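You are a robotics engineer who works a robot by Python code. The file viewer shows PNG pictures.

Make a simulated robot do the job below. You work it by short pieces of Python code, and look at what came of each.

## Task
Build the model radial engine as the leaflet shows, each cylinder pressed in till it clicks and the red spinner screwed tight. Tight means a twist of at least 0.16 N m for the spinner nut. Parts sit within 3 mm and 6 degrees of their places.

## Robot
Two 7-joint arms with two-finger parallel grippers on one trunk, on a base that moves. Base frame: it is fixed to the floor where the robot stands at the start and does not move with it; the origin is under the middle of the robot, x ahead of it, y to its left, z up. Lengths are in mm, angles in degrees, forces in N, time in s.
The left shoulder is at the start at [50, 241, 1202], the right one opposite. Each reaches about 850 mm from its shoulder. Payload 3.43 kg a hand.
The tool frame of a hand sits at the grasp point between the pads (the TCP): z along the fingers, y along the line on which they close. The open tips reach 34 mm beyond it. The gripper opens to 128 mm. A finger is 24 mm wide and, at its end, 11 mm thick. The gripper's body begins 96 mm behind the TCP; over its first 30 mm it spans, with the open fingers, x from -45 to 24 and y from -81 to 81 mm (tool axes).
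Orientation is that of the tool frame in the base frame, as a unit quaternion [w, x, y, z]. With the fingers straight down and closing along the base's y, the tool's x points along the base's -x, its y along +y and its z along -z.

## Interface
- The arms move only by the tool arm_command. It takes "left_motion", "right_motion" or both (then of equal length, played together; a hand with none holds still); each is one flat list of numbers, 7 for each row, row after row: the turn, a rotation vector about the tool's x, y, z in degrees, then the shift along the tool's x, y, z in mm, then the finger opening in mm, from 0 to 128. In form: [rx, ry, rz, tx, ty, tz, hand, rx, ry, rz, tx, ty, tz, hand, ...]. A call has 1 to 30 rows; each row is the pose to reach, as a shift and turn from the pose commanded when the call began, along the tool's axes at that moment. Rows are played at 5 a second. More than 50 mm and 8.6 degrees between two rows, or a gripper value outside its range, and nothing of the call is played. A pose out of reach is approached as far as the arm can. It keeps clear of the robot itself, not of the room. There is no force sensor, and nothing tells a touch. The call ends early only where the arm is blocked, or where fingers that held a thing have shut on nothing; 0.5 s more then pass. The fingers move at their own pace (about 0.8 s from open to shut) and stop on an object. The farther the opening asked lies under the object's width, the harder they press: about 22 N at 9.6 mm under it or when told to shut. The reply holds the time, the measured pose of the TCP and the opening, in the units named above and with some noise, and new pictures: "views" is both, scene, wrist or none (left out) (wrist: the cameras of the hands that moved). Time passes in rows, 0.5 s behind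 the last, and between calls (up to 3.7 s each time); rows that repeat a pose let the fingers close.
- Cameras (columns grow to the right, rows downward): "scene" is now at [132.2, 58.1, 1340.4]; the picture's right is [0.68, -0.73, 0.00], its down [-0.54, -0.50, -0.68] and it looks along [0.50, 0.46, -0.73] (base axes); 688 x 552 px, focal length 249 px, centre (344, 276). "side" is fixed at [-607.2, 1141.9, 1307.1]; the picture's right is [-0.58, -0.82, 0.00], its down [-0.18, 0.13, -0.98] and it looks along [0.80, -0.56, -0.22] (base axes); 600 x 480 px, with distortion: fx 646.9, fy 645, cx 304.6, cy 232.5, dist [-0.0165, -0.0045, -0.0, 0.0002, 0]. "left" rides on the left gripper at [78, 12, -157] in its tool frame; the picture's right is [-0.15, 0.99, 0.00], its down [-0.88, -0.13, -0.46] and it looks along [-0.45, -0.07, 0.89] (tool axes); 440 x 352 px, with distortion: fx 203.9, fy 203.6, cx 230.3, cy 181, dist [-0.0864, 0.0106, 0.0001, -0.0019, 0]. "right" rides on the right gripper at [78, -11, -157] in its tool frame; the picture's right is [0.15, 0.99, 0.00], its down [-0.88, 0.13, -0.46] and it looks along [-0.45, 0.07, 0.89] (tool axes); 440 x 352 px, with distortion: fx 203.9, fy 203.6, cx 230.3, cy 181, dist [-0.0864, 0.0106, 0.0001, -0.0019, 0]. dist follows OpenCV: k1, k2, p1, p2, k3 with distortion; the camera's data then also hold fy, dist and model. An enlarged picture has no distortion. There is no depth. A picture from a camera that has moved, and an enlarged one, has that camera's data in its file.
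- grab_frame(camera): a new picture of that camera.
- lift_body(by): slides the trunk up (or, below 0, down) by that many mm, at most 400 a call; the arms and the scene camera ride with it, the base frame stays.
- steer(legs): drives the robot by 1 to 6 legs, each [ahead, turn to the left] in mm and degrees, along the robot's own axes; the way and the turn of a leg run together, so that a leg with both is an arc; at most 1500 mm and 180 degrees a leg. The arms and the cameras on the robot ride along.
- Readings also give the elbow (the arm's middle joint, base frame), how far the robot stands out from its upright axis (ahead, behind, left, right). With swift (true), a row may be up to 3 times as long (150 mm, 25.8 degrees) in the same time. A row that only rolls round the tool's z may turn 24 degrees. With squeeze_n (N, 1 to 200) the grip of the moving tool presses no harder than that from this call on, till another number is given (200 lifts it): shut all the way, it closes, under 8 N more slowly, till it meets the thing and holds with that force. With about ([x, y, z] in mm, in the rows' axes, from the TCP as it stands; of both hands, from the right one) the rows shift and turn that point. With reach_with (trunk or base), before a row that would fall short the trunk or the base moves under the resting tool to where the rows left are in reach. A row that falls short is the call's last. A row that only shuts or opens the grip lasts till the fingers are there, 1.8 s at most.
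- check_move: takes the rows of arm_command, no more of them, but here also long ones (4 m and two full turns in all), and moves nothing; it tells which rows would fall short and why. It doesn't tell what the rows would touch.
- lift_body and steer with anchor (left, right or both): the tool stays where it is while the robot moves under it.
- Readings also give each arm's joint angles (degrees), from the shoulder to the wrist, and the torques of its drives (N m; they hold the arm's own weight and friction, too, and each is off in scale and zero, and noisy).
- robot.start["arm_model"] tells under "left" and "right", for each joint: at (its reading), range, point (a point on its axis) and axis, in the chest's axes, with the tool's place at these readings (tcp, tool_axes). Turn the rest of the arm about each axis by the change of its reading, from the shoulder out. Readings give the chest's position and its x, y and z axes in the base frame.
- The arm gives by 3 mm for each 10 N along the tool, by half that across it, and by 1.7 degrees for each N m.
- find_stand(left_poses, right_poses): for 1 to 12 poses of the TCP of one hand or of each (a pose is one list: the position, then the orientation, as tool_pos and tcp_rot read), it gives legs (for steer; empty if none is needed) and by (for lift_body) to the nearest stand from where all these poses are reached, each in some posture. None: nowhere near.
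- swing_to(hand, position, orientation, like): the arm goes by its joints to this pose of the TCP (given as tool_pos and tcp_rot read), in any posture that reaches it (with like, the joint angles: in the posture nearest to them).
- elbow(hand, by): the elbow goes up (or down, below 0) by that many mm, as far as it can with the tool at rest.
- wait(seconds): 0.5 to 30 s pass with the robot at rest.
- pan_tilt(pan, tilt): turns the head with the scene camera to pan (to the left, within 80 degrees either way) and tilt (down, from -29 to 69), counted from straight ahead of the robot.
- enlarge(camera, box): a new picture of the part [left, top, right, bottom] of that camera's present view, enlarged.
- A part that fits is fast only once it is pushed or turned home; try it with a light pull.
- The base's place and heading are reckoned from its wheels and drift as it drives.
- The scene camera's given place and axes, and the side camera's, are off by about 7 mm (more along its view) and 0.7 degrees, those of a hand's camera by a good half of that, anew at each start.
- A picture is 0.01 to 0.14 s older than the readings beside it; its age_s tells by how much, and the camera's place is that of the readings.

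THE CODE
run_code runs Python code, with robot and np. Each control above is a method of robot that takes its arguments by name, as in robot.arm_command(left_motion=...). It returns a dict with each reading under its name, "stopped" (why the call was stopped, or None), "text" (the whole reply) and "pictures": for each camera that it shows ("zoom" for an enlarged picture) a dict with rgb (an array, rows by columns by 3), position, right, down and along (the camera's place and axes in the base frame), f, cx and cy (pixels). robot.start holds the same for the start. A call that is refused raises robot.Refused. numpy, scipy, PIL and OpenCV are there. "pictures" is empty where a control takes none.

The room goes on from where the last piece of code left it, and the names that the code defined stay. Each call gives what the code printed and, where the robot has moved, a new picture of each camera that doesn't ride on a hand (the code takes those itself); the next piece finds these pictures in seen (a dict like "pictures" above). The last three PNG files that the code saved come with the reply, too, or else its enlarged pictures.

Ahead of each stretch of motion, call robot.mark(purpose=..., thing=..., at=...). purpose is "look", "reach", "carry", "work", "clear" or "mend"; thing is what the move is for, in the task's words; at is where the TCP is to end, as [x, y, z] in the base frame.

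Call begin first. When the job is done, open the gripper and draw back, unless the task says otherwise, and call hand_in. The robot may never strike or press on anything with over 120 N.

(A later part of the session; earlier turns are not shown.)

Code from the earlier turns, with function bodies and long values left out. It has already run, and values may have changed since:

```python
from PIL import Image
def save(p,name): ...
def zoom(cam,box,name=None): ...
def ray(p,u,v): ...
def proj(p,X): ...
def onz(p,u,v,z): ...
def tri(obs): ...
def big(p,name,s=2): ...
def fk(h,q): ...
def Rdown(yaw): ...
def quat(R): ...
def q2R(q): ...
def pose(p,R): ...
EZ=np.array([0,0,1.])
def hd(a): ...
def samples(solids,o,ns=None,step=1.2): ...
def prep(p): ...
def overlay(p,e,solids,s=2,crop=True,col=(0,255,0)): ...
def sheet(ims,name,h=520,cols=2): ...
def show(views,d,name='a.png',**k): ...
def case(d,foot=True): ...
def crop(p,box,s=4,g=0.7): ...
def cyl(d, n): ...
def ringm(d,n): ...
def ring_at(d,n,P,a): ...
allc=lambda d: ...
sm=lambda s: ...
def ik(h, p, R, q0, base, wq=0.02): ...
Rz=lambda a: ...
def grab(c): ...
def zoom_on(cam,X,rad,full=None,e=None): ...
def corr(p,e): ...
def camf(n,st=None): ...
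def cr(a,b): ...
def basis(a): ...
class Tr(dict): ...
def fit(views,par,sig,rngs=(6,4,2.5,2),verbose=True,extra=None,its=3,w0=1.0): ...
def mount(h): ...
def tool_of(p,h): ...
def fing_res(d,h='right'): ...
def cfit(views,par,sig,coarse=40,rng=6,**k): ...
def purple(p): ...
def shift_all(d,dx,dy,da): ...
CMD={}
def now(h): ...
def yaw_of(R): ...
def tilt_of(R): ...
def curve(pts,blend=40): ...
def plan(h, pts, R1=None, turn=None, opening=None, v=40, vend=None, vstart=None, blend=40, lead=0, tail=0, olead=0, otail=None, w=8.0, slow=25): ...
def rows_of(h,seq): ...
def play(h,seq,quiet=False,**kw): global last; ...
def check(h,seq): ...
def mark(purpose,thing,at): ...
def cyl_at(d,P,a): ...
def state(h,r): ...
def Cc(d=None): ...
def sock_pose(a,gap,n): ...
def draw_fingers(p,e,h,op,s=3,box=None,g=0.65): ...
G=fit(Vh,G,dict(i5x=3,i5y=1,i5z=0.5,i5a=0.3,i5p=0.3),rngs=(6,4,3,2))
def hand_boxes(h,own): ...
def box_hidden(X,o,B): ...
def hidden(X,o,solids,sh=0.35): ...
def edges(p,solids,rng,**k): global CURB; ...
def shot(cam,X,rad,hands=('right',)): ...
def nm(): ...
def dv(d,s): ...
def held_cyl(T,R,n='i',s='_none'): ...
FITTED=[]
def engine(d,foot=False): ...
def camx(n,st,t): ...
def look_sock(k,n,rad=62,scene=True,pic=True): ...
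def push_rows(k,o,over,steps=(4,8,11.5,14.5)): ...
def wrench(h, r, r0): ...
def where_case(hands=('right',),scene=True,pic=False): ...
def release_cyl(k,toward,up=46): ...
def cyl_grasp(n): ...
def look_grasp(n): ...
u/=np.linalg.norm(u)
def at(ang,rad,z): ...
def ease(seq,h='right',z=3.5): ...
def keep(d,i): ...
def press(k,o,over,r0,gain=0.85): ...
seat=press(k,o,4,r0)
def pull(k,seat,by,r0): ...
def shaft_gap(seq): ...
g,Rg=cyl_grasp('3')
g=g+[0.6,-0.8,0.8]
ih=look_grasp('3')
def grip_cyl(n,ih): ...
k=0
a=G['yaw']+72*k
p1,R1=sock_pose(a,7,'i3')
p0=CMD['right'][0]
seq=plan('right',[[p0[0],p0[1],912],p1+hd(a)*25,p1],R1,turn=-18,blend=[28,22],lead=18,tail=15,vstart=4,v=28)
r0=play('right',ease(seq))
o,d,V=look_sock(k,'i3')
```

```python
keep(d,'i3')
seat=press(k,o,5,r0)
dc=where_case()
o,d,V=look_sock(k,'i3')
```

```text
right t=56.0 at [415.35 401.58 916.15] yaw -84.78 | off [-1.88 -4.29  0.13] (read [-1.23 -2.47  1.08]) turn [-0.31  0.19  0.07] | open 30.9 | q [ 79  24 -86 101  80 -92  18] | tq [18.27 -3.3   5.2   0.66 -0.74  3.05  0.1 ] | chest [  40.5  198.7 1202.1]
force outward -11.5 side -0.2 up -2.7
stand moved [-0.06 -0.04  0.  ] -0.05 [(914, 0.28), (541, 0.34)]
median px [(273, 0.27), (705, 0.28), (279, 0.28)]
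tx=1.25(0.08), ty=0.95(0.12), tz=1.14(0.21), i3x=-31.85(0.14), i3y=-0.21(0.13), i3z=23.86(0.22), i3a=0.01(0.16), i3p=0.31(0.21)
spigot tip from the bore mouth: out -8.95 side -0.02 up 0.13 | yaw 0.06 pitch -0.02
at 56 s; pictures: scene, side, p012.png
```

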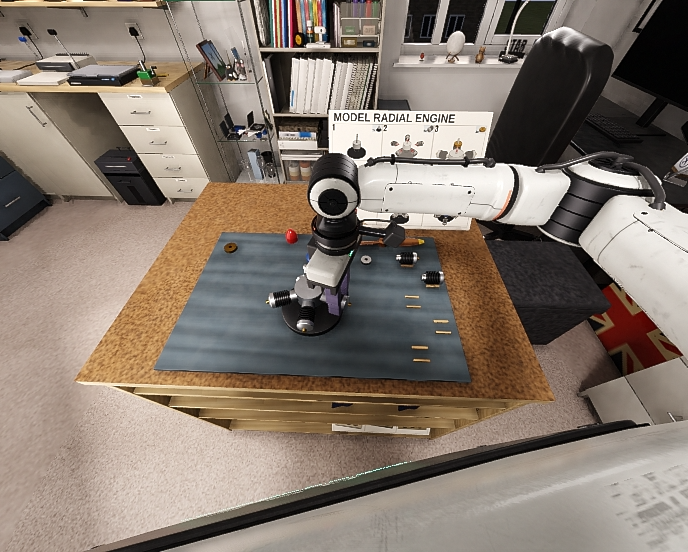

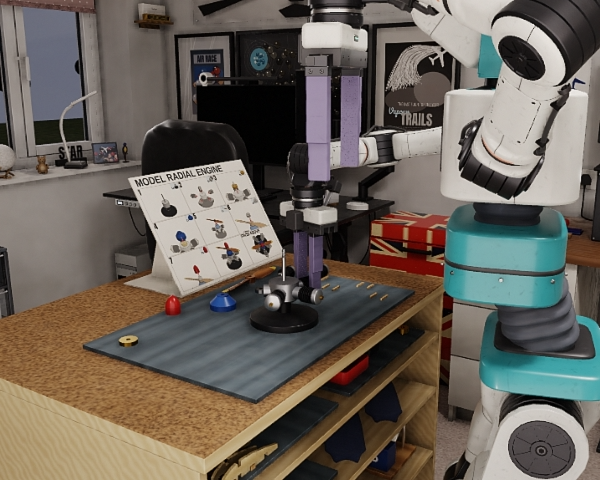

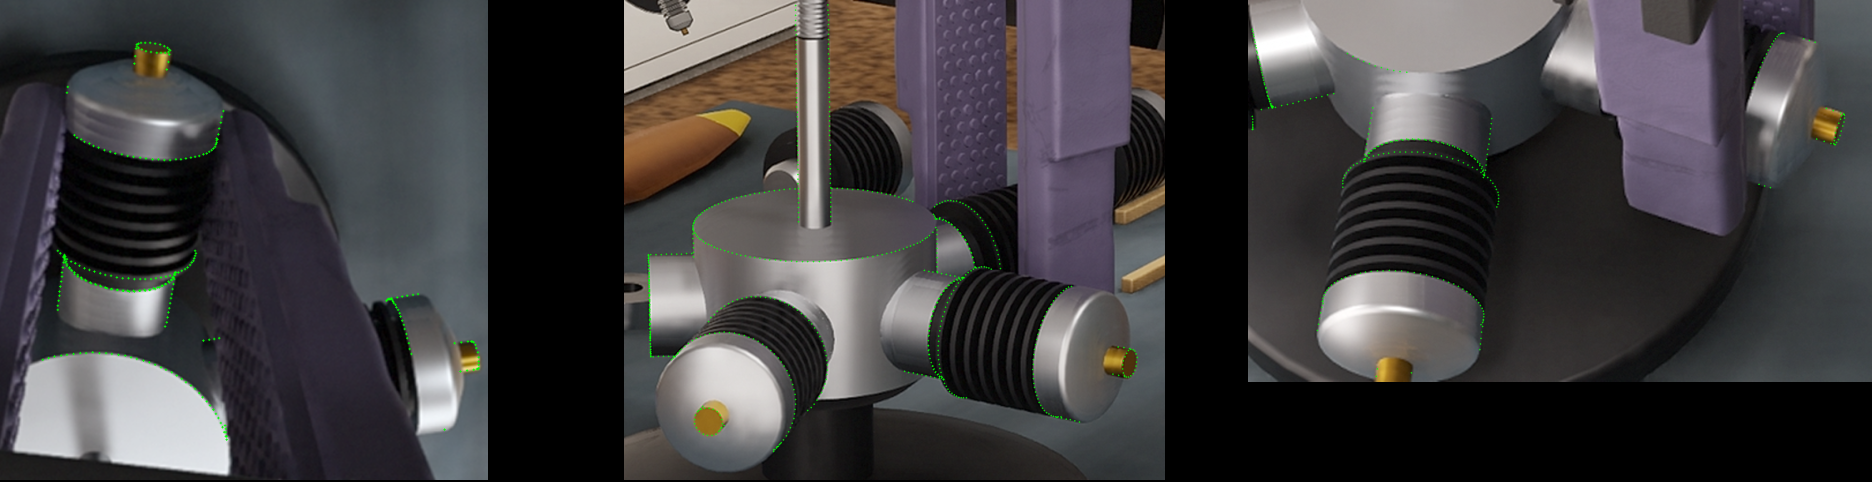

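```python
def pull(k,seat,by,r0,n):
    a=G['yaw']+72*k; R0=CMD['right'][1]; mark('work','cylinder',seat+hd(a)*by)
    r=play('right',[(seat,R0,0.),(seat+hd(a)*by,R0,0.)]); F=wrench('right',r,r0)
    print('force outward %.1f side %.1f up %.1f'%(F@hd(a),F@hd(a+90),F[2]))
    o,d,V=look_sock(k,n)
    assert F@hd(a)>2.5 and o[0]<-8.6
    FITTED.append(k)
def look_grasp(n):
    X=dv(G,'c'+n)+hd(-67)*30; T,R=now('right'); m=lambda d:cyl(d,'c'+n)
    V=[(shot('right',X,42),camf('R','t'),m)]
    d=fit(V,G,{'t'+c:(0.6,1.) for c in 'xyz'},rngs=(9,6,4,3,2)); ih=R.T@(dv(G,'c'+n)-T-dv(d,'t')); print('spigot tip in the tool frame',ih)
    sheet([overlay(V[0][0],V[0][1](d),m(d)),crop(zoom_on('side',X,55),[0,0,600,480],1,.6),crop(zoom_on('scene',X,55),[0,0,688,552],1,.6)],nm(),h=400,cols=3)
    return ih
pull(k,seat,4,r0,'i3')
g,Rg=cyl_grasp('1'); p0=CMD['right'][0]; u=(g-p0)*[1,1,0]; u/=np.linalg.norm(u)
release_cyl(0,u*8)
seq=plan('right',[g+EZ*75,g],Rg,turn=18,blend=45,tail=40,vstart=16,vend=5)
mark('reach','cylinder',g); r=play('right',seq)
ih=look_grasp('1')
```

```text
right t=56.8 at [417.36 396.21 917.36] yaw -84.76 | off [-0.68 -0.7   1.34] (read [-1.24  0.19 -0.82]) turn [-0.11  0.03  0.1 ] | open 30.9 | q [ 79  25 -86 102  80 -92  18] | tq [16.99 -1.22  3.9   1.3  -0.02 -0.23  0.16] | chest [  40.4  199.2 1202.6]
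force outward 1.0 side 0.6 up 2.3
median px [(276, 0.36), (711, 0.28), (280, 0.31)]
tx=0.06(0.08), ty=1.37(0.14), tz=0.19(0.23), i3x=-32.00(0.15), i3y=-0.37(0.12), i3z=24.12(0.25), i3a=0.21(0.15), i3p=0.17(0.22)
spigot tip from the bore mouth: out -4.16 side 0.56 up 0.23 | yaw -0.11 pitch -0.06
Traceback (most recent call last):
  File "code46", line 15, in <module>
    pull(k,seat,4,r0,'i3')
    ~~~~^^^^^^^^^^^^^^^^^^
  File "code46", line 7, in pull
    assert F@hd(a)>2.5 and o[0]<-8.6
           ^^^^^^^^^^^^^^^^^^^^^^^^^
AssertionError
at 57 s; pictures: scene, side, p013.png
```

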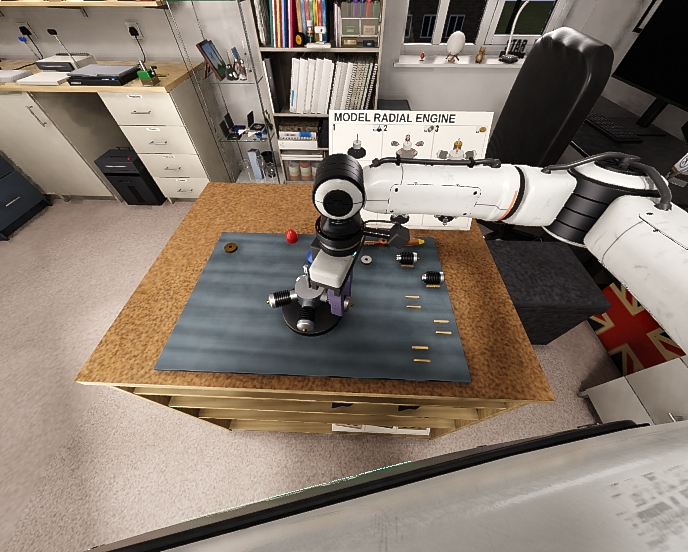

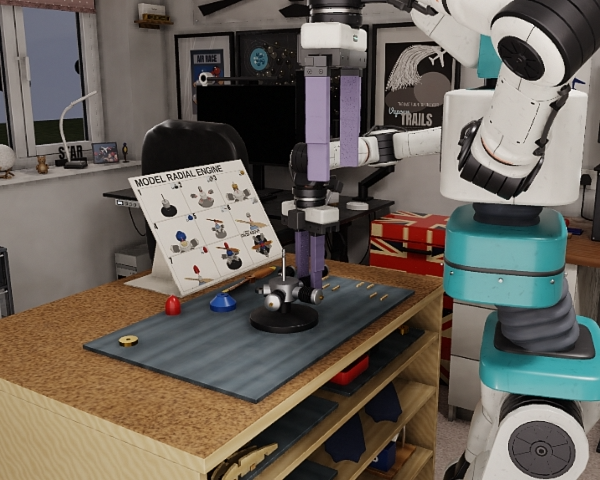

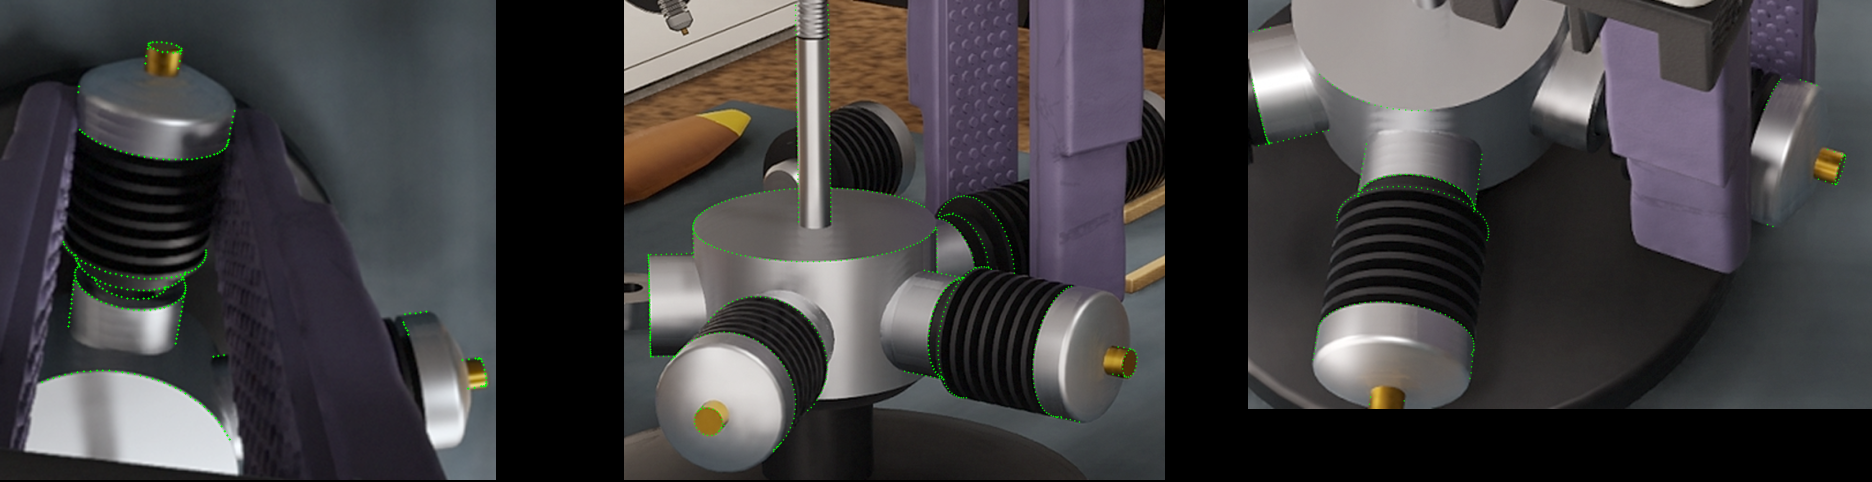

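```python
a=G['yaw']; p0,R0=CMD['right']; e=p0+hd(a)*12-hd(a+90)*0.4
mark('mend','cylinder',e)
r0=play('right',[(p0+hd(a)*5,R0,0.),(e,R0,0.)])
o,d,V=look_sock(k,'i3')
```

```text
right t=57.6 at [417.75 386.62 916.97] yaw -84.60 | off [-0.96  1.7   0.95] (read [-0.31  2.78  0.88]) turn [-0.02 -0.01  0.26] | open 30.9 | q [ 79  27 -86 105  80 -92  19] | tq [15.7  -0.86  3.89  1.21  0.17 -0.1   0.12] | chest [  40.4  199.5 1202.6]
median px [(312, 0.27), (752, 0.29), (308, 0.31)]
tx=0.77(0.06), ty=-0.19(0.14), tz=1.19(0.21), i3x=-32.02(0.14), i3y=-0.41(0.10), i3z=24.42(0.22), i3a=0.28(0.13), i3p=-0.04(0.18)
spigot tip from the bore mouth: out 6.98 side 0.64 up 0.59 | yaw -0.02 pitch 0.06
at 58 s; pictures: scene, side, p014.png
```

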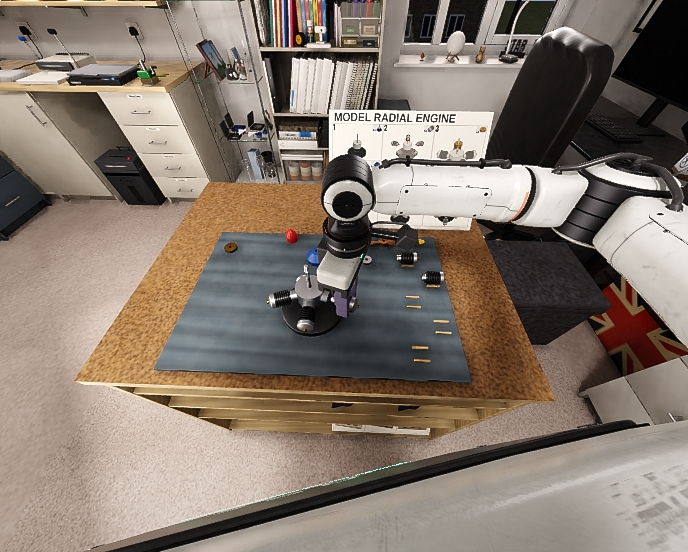

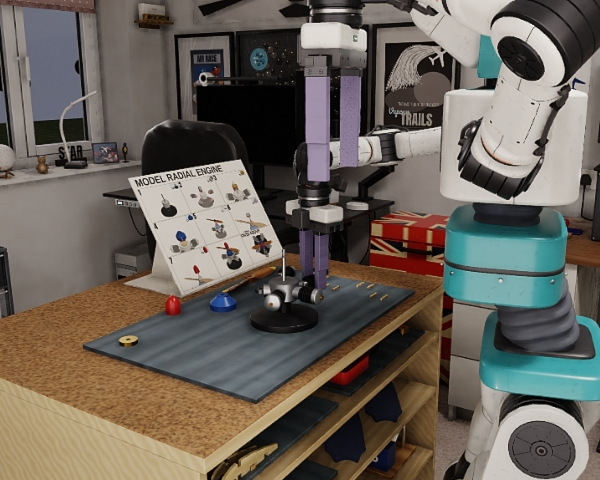

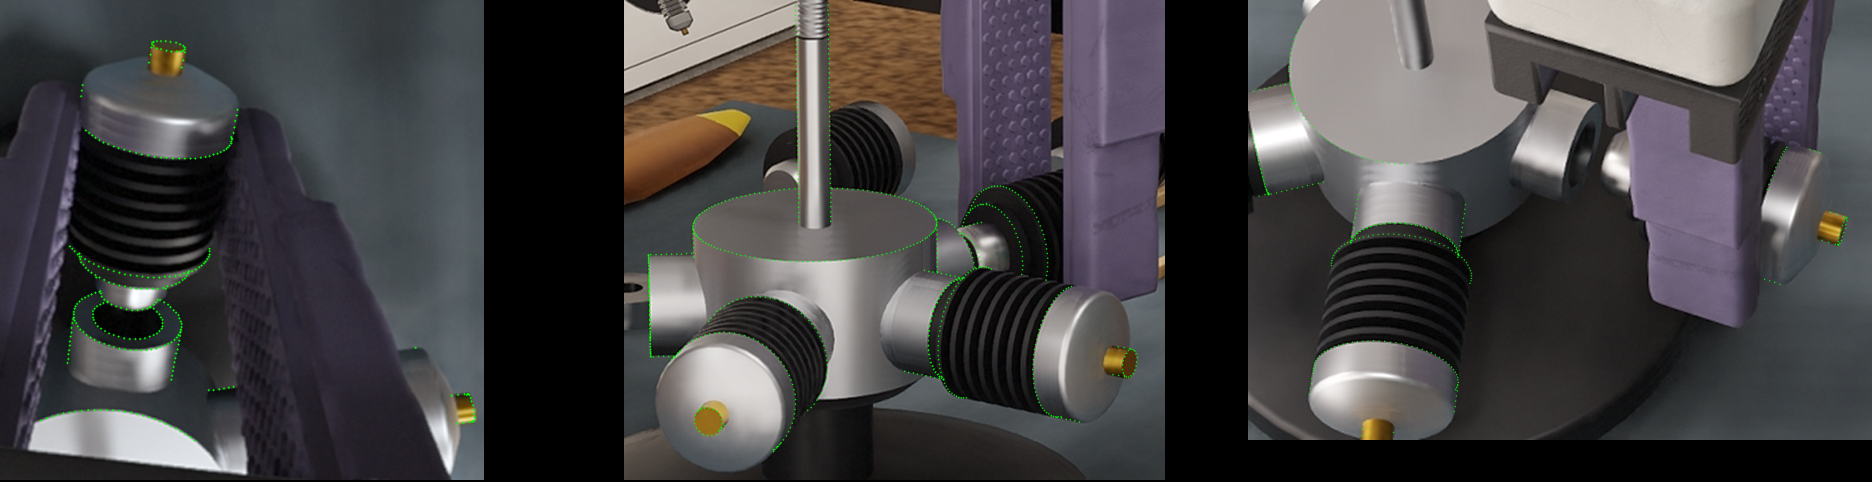

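```python
keep(d,'i3')
seat=press(k,o,6.5,r0)
dc=where_case()
o,d,V=look_sock(k,'i3',pic=False); print(seat)
Image.fromarray(V[1][0]['rgb']).save(nm())
```

```text
right t=59.0 at [415.72 403.   916.42] yaw -84.73 | off [-0.43 -4.26  0.9 ] (read [ 0.25 -4.66  0.48]) turn [-0.59 -0.01  0.13] | open 30.9 | q [ 79  24 -86 101  80 -92  18] | tq [17.66 -4.28  5.08  0.2  -0.83  3.33  0.05] | chest [  40.5  198.3 1202. ]
force outward -13.5 side -0.1 up -5.4
stand moved [-0.1   0.04  0.  ] -0.05 [(918, 0.27), (549, 0.35)]
median px [(297, 0.25), (708, 0.28), (292, 0.32)]
tx=0.90(0.08), ty=-0.35(0.12), tz=1.08(0.20), i3x=-31.86(0.14), i3y=-0.19(0.13), i3z=23.98(0.22), i3a=0.06(0.15), i3p=0.30(0.21)
spigot tip from the bore mouth: out -8.94 side 0.03 up 0.06 | yaw 0.07 pitch 0.28
[416.74 400.79 915.52]
at 59 s; pictures: scene, side, p015.png
```

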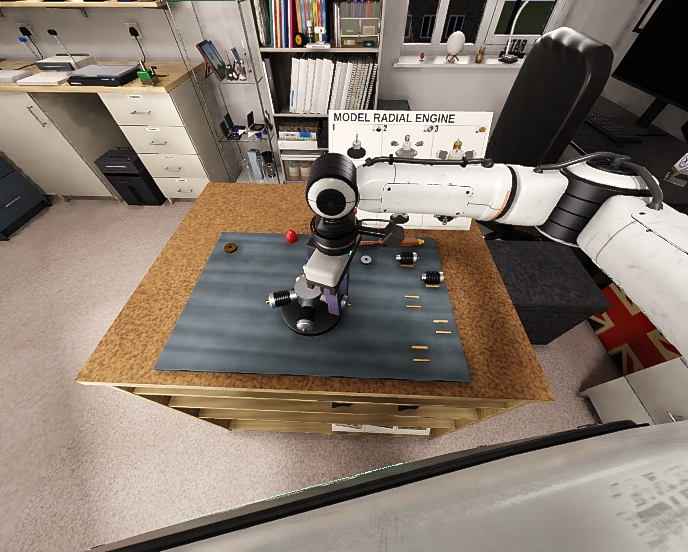

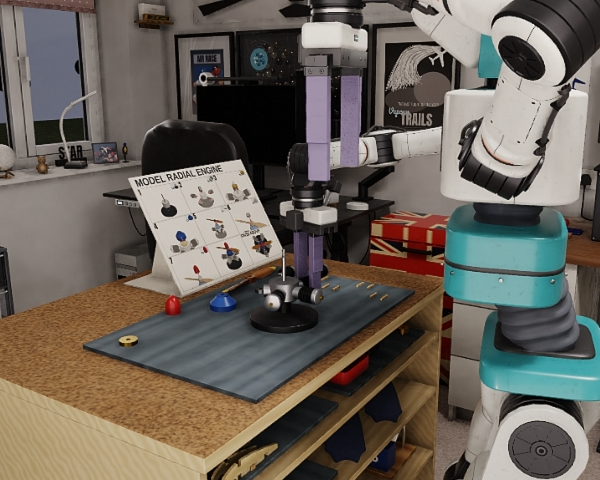

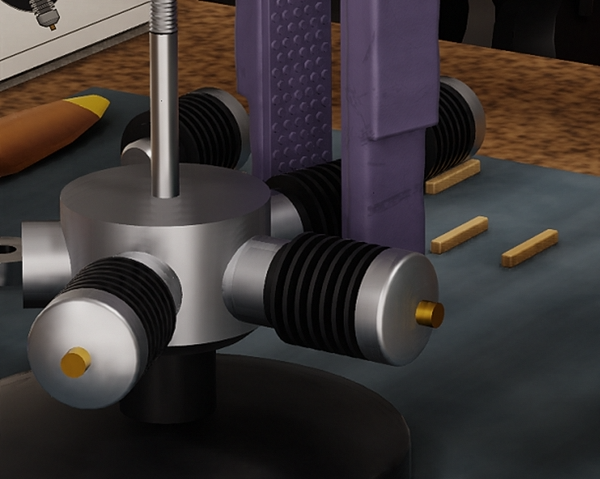

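```python
def pull(k,back,r0,n):
    a=G['yaw']+72*k; p0,R0=CMD['right']; mark('work','cylinder',p0+hd(a)*back)
    r=play('right',[(p0+hd(a)*back*f,R0,0.) for f in (.4,.7,.88,1)]); F=wrench('right',r,r0)
    print('force outward %.1f side %.1f up %.1f'%(F@hd(a),F@hd(a+90),F[2]))
    o,d,V=look_sock(k,n)
    return F@hd(a),o[0]
print(pull(k,8,r0,'i3'))
```

```text
right t=60.0 at [416.04 402.25 917.  ] yaw -84.74 | off [-0.84  2.95  1.49] (read [-0.47  3.21  0.38]) turn [-0.14 -0.05  0.12] | open 30.9 | q [ 79  24 -86 102  80 -92  19] | tq [14.63  0.83  3.39  2.41  0.68 -1.31  0.11] | chest [  40.8  200.2 1202.6]
force outward 5.1 side -0.7 up 2.0
median px [(293, 0.27), (704, 0.29), (282, 0.31)]
tx=0.55(0.08), ty=0.22(0.12), tz=0.25(0.21), i3x=-31.84(0.14), i3y=-0.28(0.13), i3z=23.93(0.22), i3a=0.10(0.16), i3p=0.33(0.21)
spigot tip from the bore mouth: out -8.93 side 0.11 up 0.11 | yaw 0.02 pitch -0.19
(np.float64(5.126725963986602), np.float64(-8.930984976117992))
at 60 s; pictures: scene, side, p016.png
```

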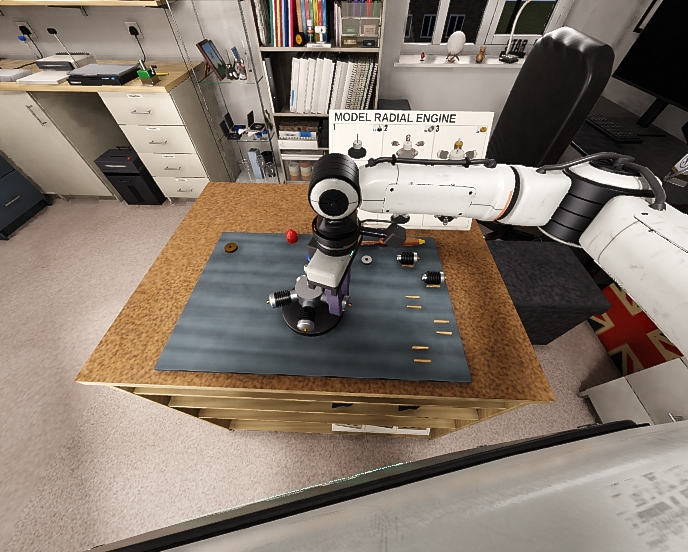

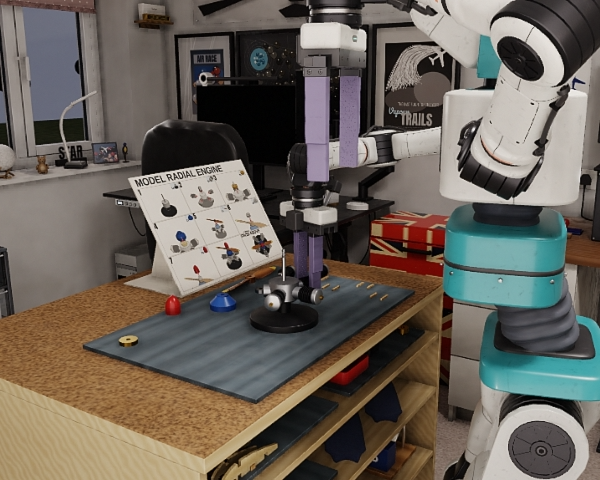

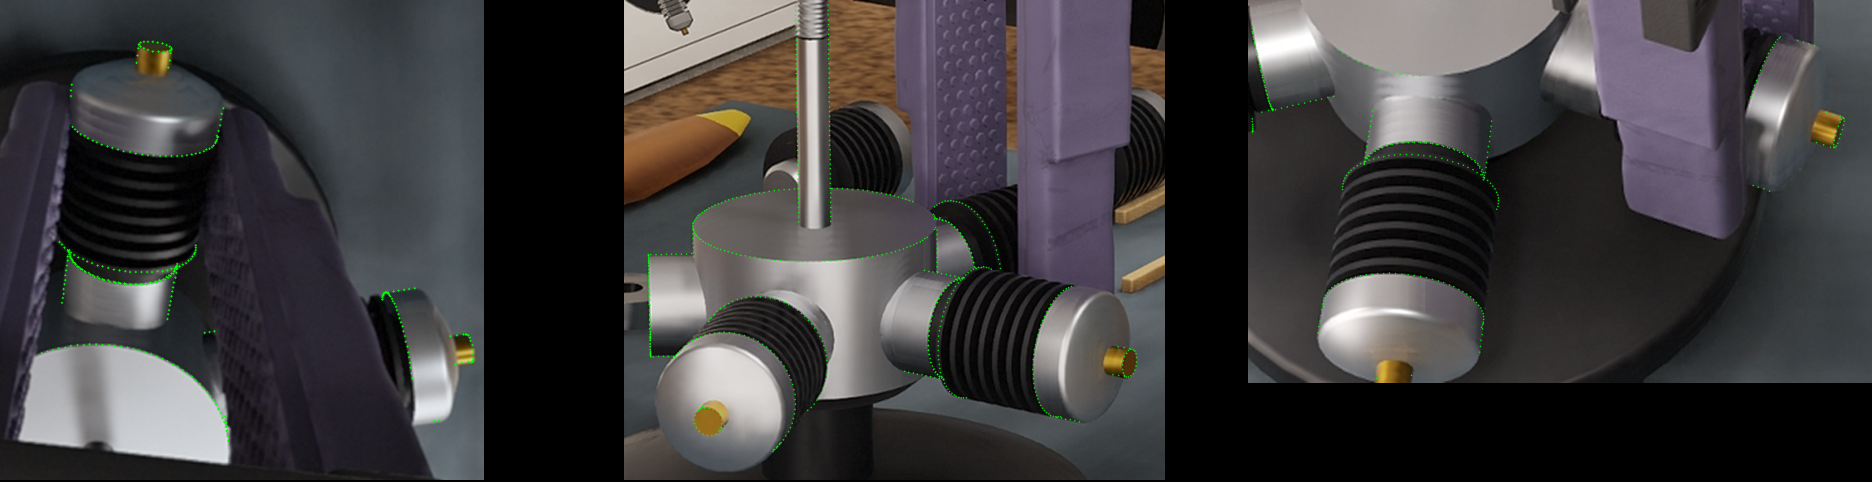

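```python
FITTED.append(0)
g,Rg=cyl_grasp('1'); g=g+[0,-0.8,-0.3]; p0=CMD['right'][0]; u=(g-p0)*[1,1,0]; u/=np.linalg.norm(u)
release_cyl(0,u*8)
seq=plan('right',[g+EZ*75,g],Rg,turn=18,blend=45,tail=40,vstart=16,vend=5)
mark('reach','cylinder',g); r=play('right',seq)
ih=look_grasp('1')
```

```text
right t=64.2 at [637.41 309.47 868.73] yaw -67.10 | off [-1.29 -0.59 -0.06] (read [-1.1   0.25 -2.29]) turn [-0.08  0.03 -0.24] | open 53.9 | q [ 75  40 -84  76  80 -84 -40] | tq [18.34  0.57  3.7   0.83  0.09 -0.08  0.05] | chest [  41.2  200.  1201.8]
median px [(150, 0.25)]
tx=0.45(0.06), ty=0.53(0.09), tz=0.45(0.23)
spigot tip in the tool frame [-31.99  -0.99  24.65]
at 64 s; pictures: scene, side, p017.png
```

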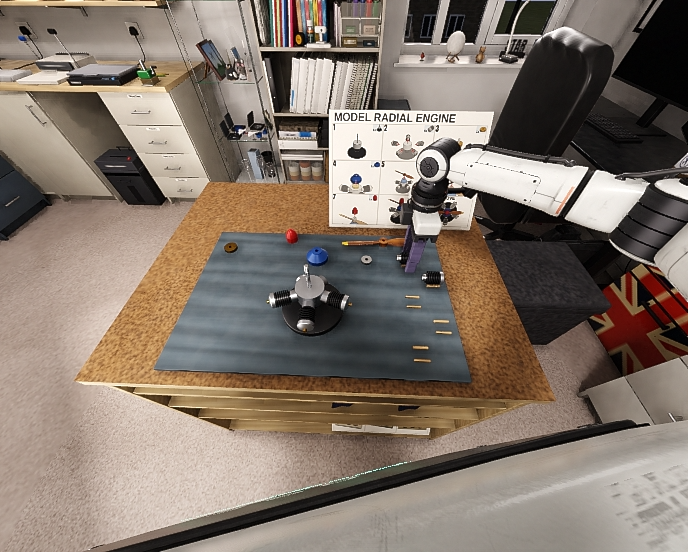

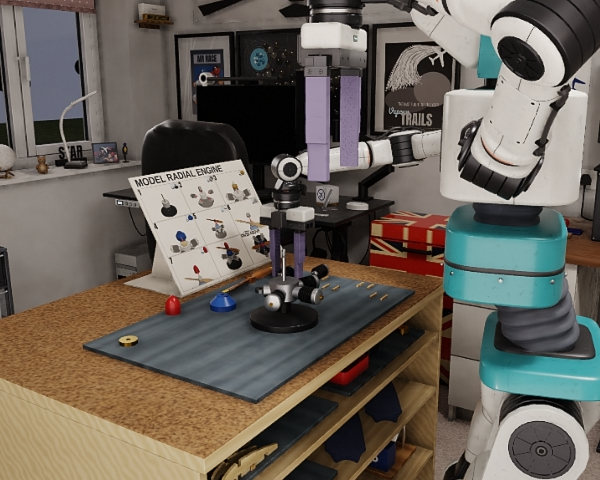

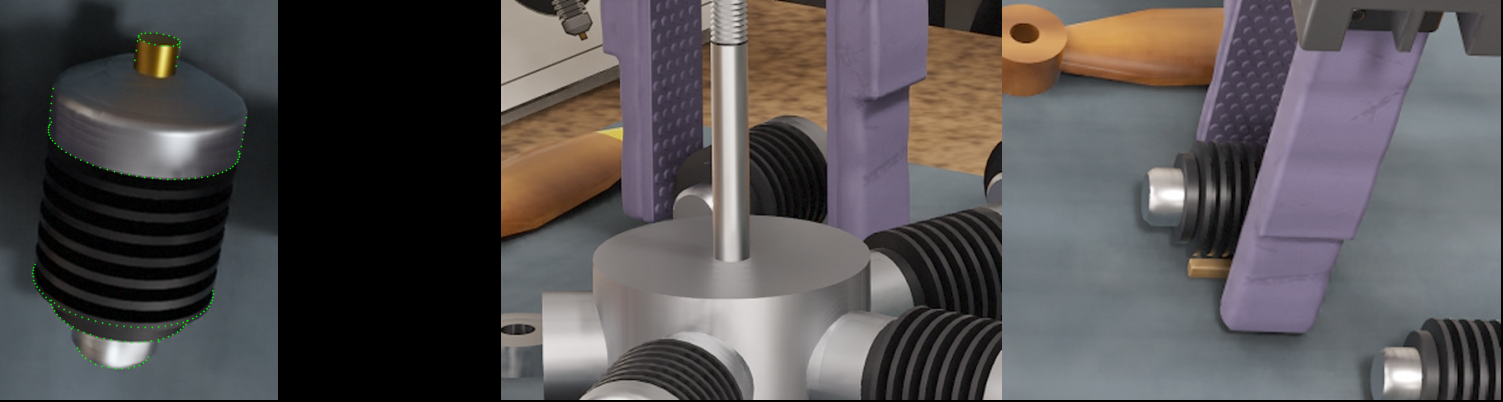

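```python
grip_cyl('1',ih)
k=2; a=G['yaw']+72*k; p1,R1=sock_pose(a,7,'i1'); p1=p1-EZ*1.0; p0=CMD['right'][0]
seq=plan('right',[[p0[0],p0[1],922],at(38,100,921),p1+hd(a)*8,p1],R1,turn=126,blend=[32,35,5],lead=18,tail=14,vstart=4,v=30,vend=5)
mark('carry','cylinder',p1-hd(a)*16)
r0=play('right',ease(seq))
o,d,V=look_sock(k,'i1')
```

```text
right t=65.7 at [637.64 311.15 869.36] yaw -66.73 | off [-1.7   0.83  1.12] (read [-1.04  1.18  0.96]) turn [-0.02  0.12  0.13] | open 30.9 | q [ 76  40 -84  76  80 -84 -41] | tq [18.25  1.11  3.98  1.07  0.08  0.01  0.07] | chest [  41.2  199.9 1201.8]
median px [(128, 0.31)]
i1x=-32.18(0.14), i1y=-0.32(0.08), i1z=24.78(0.23), i1a=0.18(0.10), i1p=0.06(0.18)
right t=70.2 at [450.01 534.3  918.31] yaw 58.98 | off [-2.37 -0.43  1.4 ] (read [-0.98  0.97 -0.21]) turn [-0.01  0.   -0.16] | open 30.9 | q [  84    0  -89   59   84  -88 -143] | tq [19.14 -1.19  3.23  0.6   0.15 -0.07  0.09] | chest [  41.2  200.  1202.2]
median px [(339, 0.26), (795, 0.28), (826, 0.33)]
tx=2.83(0.07), ty=1.33(0.10), tz=-0.01(0.18), i1x=-32.14(0.11), i1y=-0.16(0.06), i1z=24.84(0.19), i1a=0.07(0.10), i1p=-0.07(0.12)
spigot tip from the bore mouth: out 8.03 side 0.00 up 0.32 | yaw -0.23 pitch 0.07
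at 70 s; pictures: scene, side, p018.png
```

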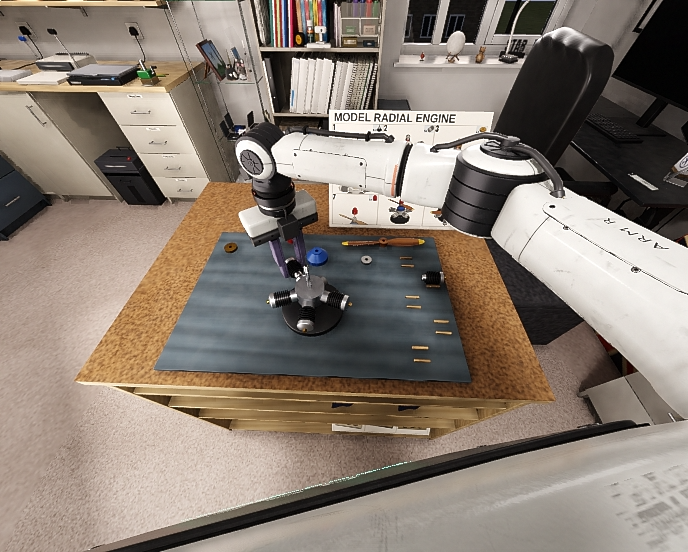

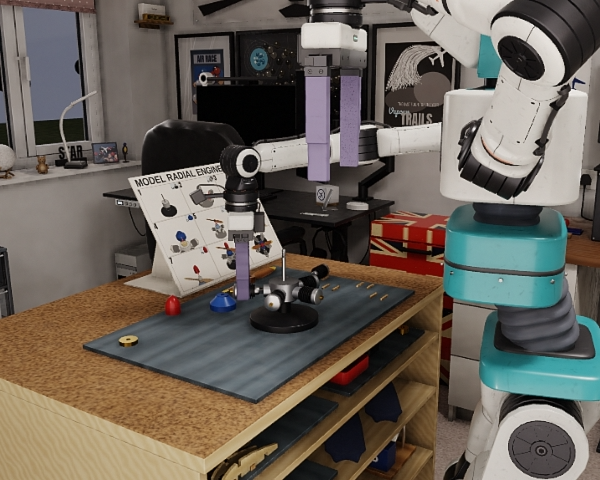

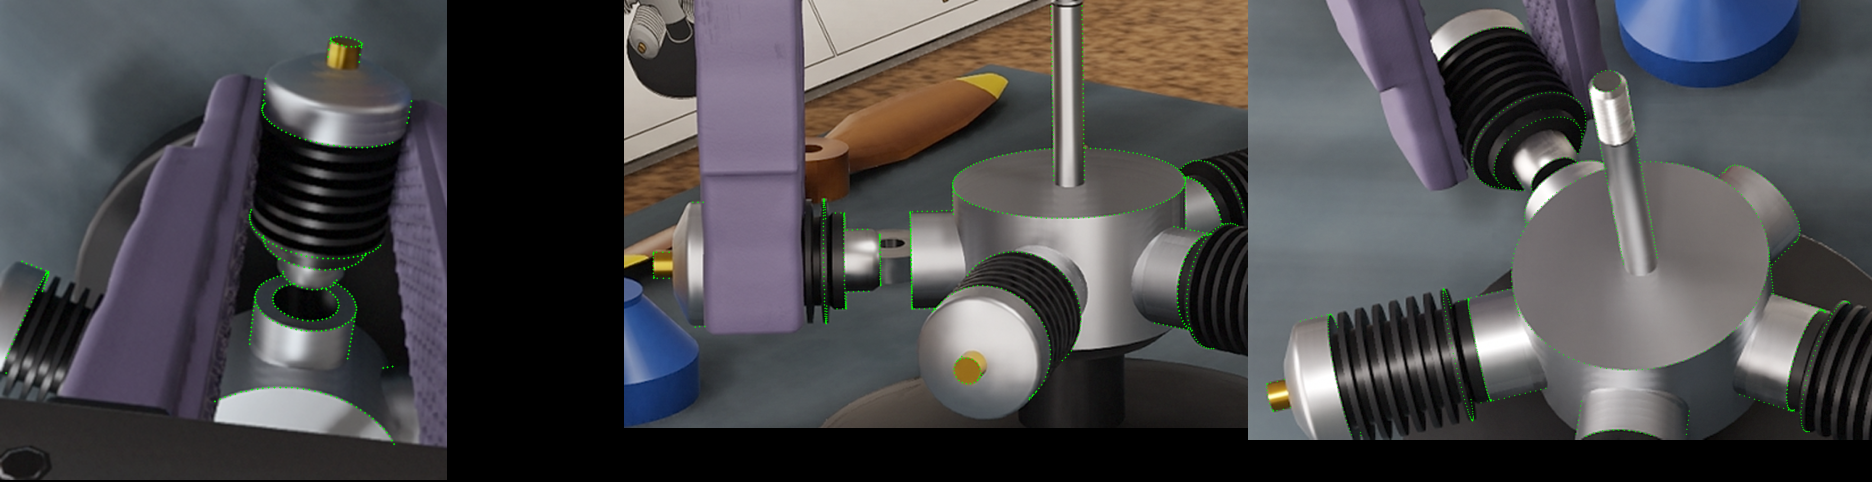

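```python
keep(d,'i1')
seat=press(k,o,6,r0)
dc=where_case()
o,d,V=look_sock(k,'i1',pic=False); print(seat)
Image.fromarray(V[1][0]['rgb']).save(nm())
```

```text
right t=71.6 at [442.56 518.8  917.1 ] yaw 59.31 | off [1.99 3.84 0.46] (read [ 3.23  6.54 -0.14]) turn [ 0.71 -0.41  0.17] | open 30.9 | q [  83    4  -89   68   83  -88 -139] | tq [14.55 -2.2   2.35  3.7   2.29 -3.62  0.13] | chest [  41.9  201.5 1202.4]
force outward -16.0 side -1.6 up 3.4
stand moved [-0.08  0.06  0.  ] -0.01 [(1032, 0.31), (1119, 0.3)]
median px [(238, 0.35), (630, 0.26), (702, 0.29)]
tx=1.09(0.09), ty=1.70(0.10), tz=0.56(0.22), i1x=-32.63(0.13), i1y=0.05(0.12), i1z=27.02(0.26), i1a=-0.10(0.16), i1p=0.22(0.21)
spigot tip from the bore mouth: out -9.76 side -0.27 up -2.97 | yaw 0.27 pitch 0.60
[443.65 520.11 916.64]
at 72 s; pictures: scene, side, p019.png
```

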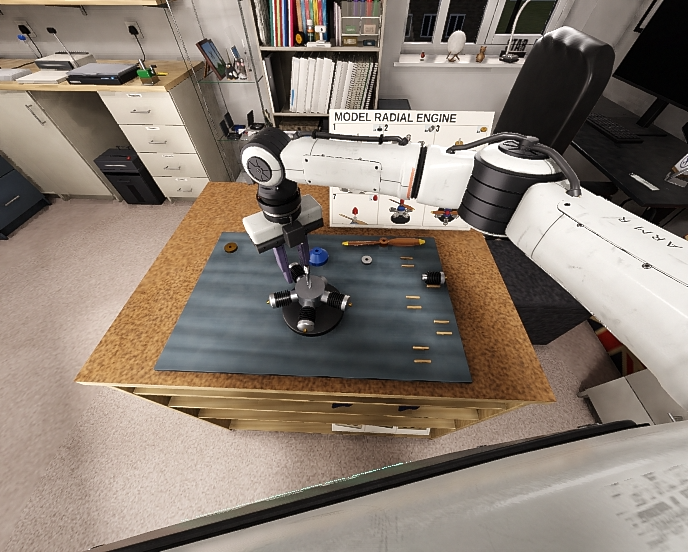

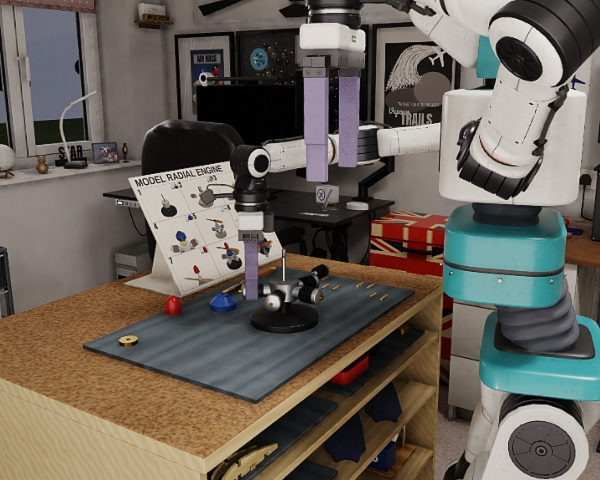

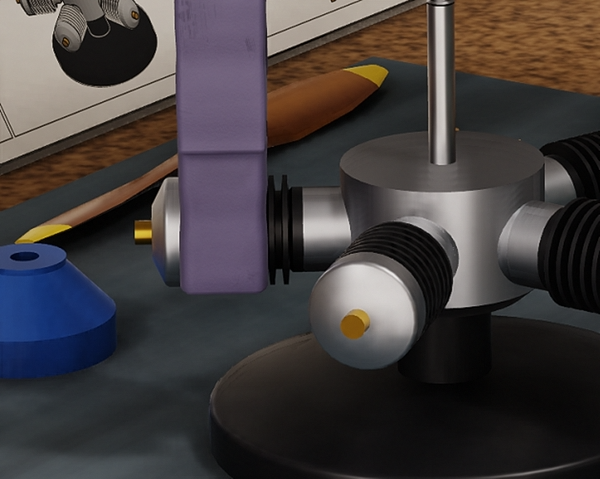

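```python
G.update(tx=1.2,ty=1.0,tz=0.5)
print(pull(k,8.3,r0,'i1'))
```

```text
right t=72.4 at [442.29 521.17 916.96] yaw 59.24 | off [-2.54 -0.92  0.32] (read [-0.83 -0.29 -0.24]) turn [ 0.22 -0.13  0.1 ] | open 30.9 | q [  83    4  -89   66   83  -88 -140] | tq [19.3  -1.64  4.01  0.55 -0.24  0.98  0.04] | chest [  41.3  198.9 1202.4]
force outward 4.0 side 1.5 up -1.0
median px [(251, 0.25), (761, 0.27), (774, 0.29)]
tx=1.68(0.09), ty=-0.32(0.10), tz=1.09(0.21), i1x=-32.04(0.12), i1y=-0.31(0.08), i1z=24.61(0.22), i1a=0.15(0.12), i1p=0.27(0.12)
spigot tip from the bore mouth: out -8.98 side 0.04 up 0.17 | yaw -0.05 pitch -0.02
(np.float64(3.982827652578556), np.float64(-8.98337623081404))
at 72 s; pictures: scene, side, p020.png
```

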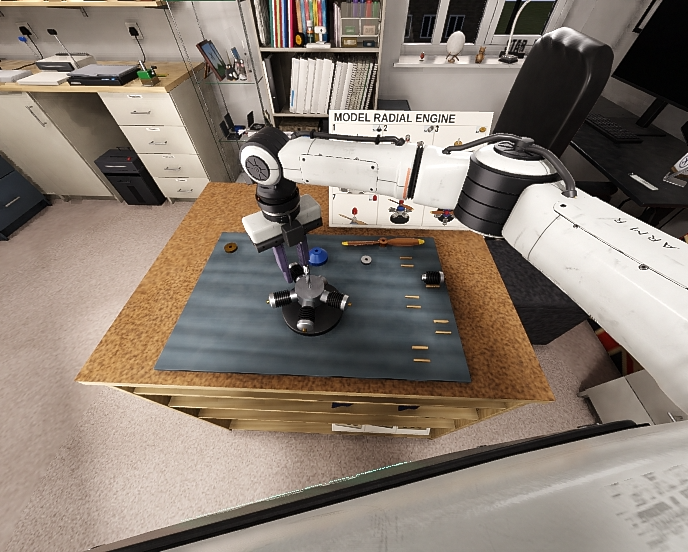

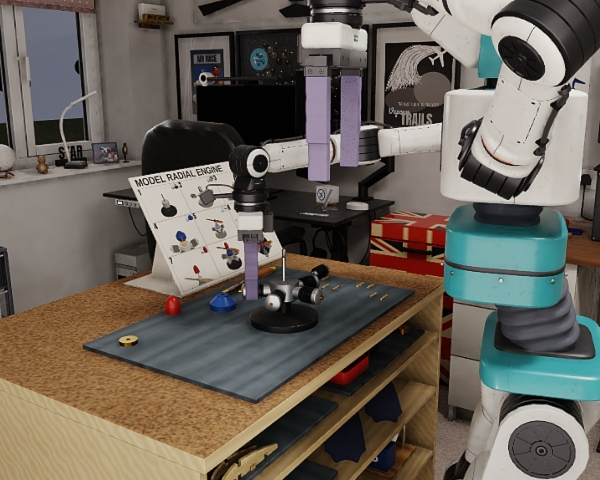

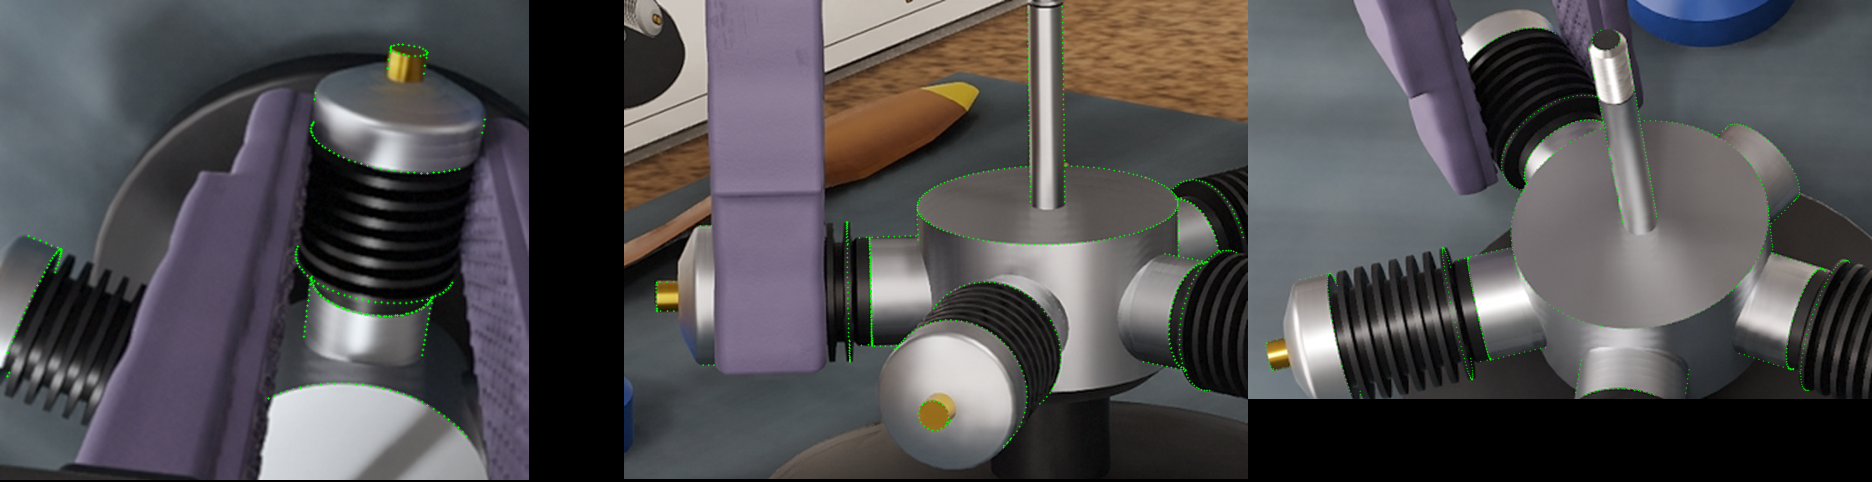

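```python
FITTED.append(2)
g,Rg=cyl_grasp('2'); g=g+[0.5,-0.6,-0.6]
release_cyl(2,hd(-35)*8,up=50)
seq=plan('right',[at(15,76,966),g+EZ*80,g],Rg,turn=-126,blend=[30,45],tail=40,vstart=16,vend=5)
print('gap to shaft',shaft_gap(seq),len(seq)); assert shaft_gap(seq)>15
mark('reach','cylinder',g); r=play('right',seq)
ih=look_grasp('2')
```

```text
gap to shaft 49.24124655651531 19
right t=78.3 at [602.93 235.71 869.38] yaw -67.01 | off [-1.07  0.36  1.13] (read [-0.99  1.15  0.86]) turn [-0.08  0.09 -0.15] | open 53.9 | q [ 74  56 -86  96  80 -82 -36] | tq [14.56  1.85  3.82  0.77  0.07  0.09  0.06] | chest [  40.5  198.6 1202.4]
median px [(153, 0.31)]
tx=0.67(0.06), ty=-0.23(0.10), tz=1.03(0.23)
spigot tip in the tool frame [-32.    -0.06  26.15]
at 78 s; pictures: scene, side, p021.png
```

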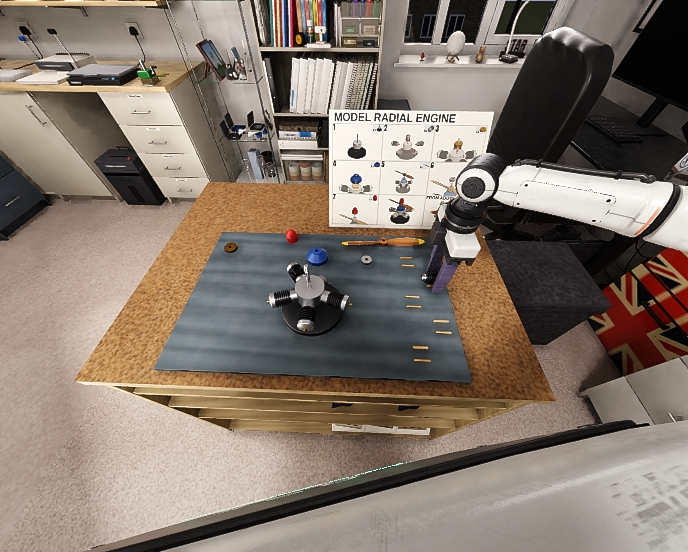

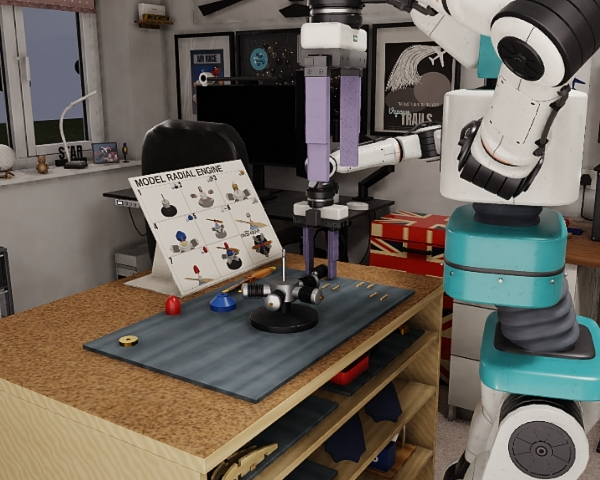

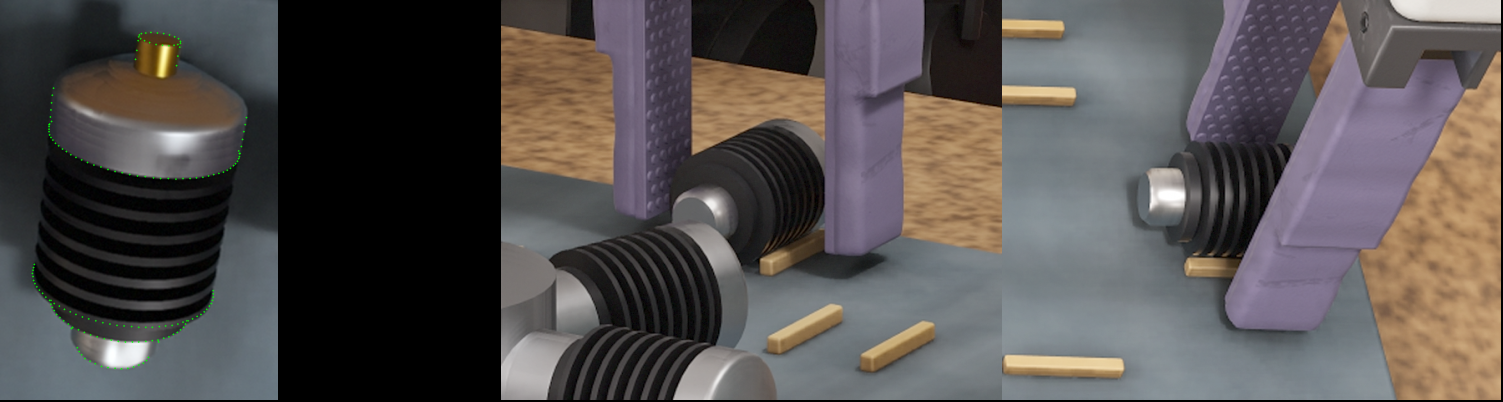

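```python
grip_cyl('2',ih)
assert G['i2z']<25.6
k=1; a=G['yaw']+72*k; p1,R1=sock_pose(a,7,'i2'); p1=p1-EZ*1.3; p0=CMD['right'][0]
seq=plan('right',[[p0[0],p0[1],914],p1+hd(a)*22,p1],R1,turn=54,blend=[30,20],lead=18,tail=14,vstart=4,v=28,vend=5)
mark('carry','cylinder',p1-hd(a)*16)
r0=play('right',ease(seq))
o,d,V=look_sock(k,'i2')
```

```text
right t=79.5 at [603.16 235.28 868.68] yaw -66.88 | off [-0.62  0.02  2.48] (read [0.52 1.04 1.9 ]) turn [-0.16  0.1  -0.02] | open 30.9 | q [ 74  56 -86  96  80 -82 -36] | tq [14.34  1.85  3.82  1.1   0.09  0.04  0.1 ] | chest [  40.6  198.6 1202.4]
median px [(129, 0.31)]
i2x=-32.17(0.14), i2y=-0.26(0.08), i2z=24.49(0.23), i2a=0.11(0.10), i2p=0.12(0.17)
right t=82.8 at [487.92 448.58 916.51] yaw -12.66 | off [-1.17  0.61  0.19] (read [-0.09  1.73  0.28]) turn [-0.14  0.02  0.2 ] | open 30.9 | q [ 82  19 -87  80  82 -89 -69] | tq [17.81 -1.46  3.81  1.04  0.19 -0.1   0.06] | chest [  40.6  198.7 1203.1]
median px [(364, 0.29), (991, 0.27), (963, 0.28)]
tx=1.86(0.10), ty=0.45(0.05), tz=0.61(0.16), i2x=-32.28(0.10), i2y=-0.07(0.07), i2z=24.60(0.18), i2a=-0.21(0.11), i2p=0.22(0.15)
spigot tip from the bore mouth: out 7.34 side 0.82 up -0.62 | yaw 0.41 pitch -0.21
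at 83 s; pictures: scene, side, p022.png
```

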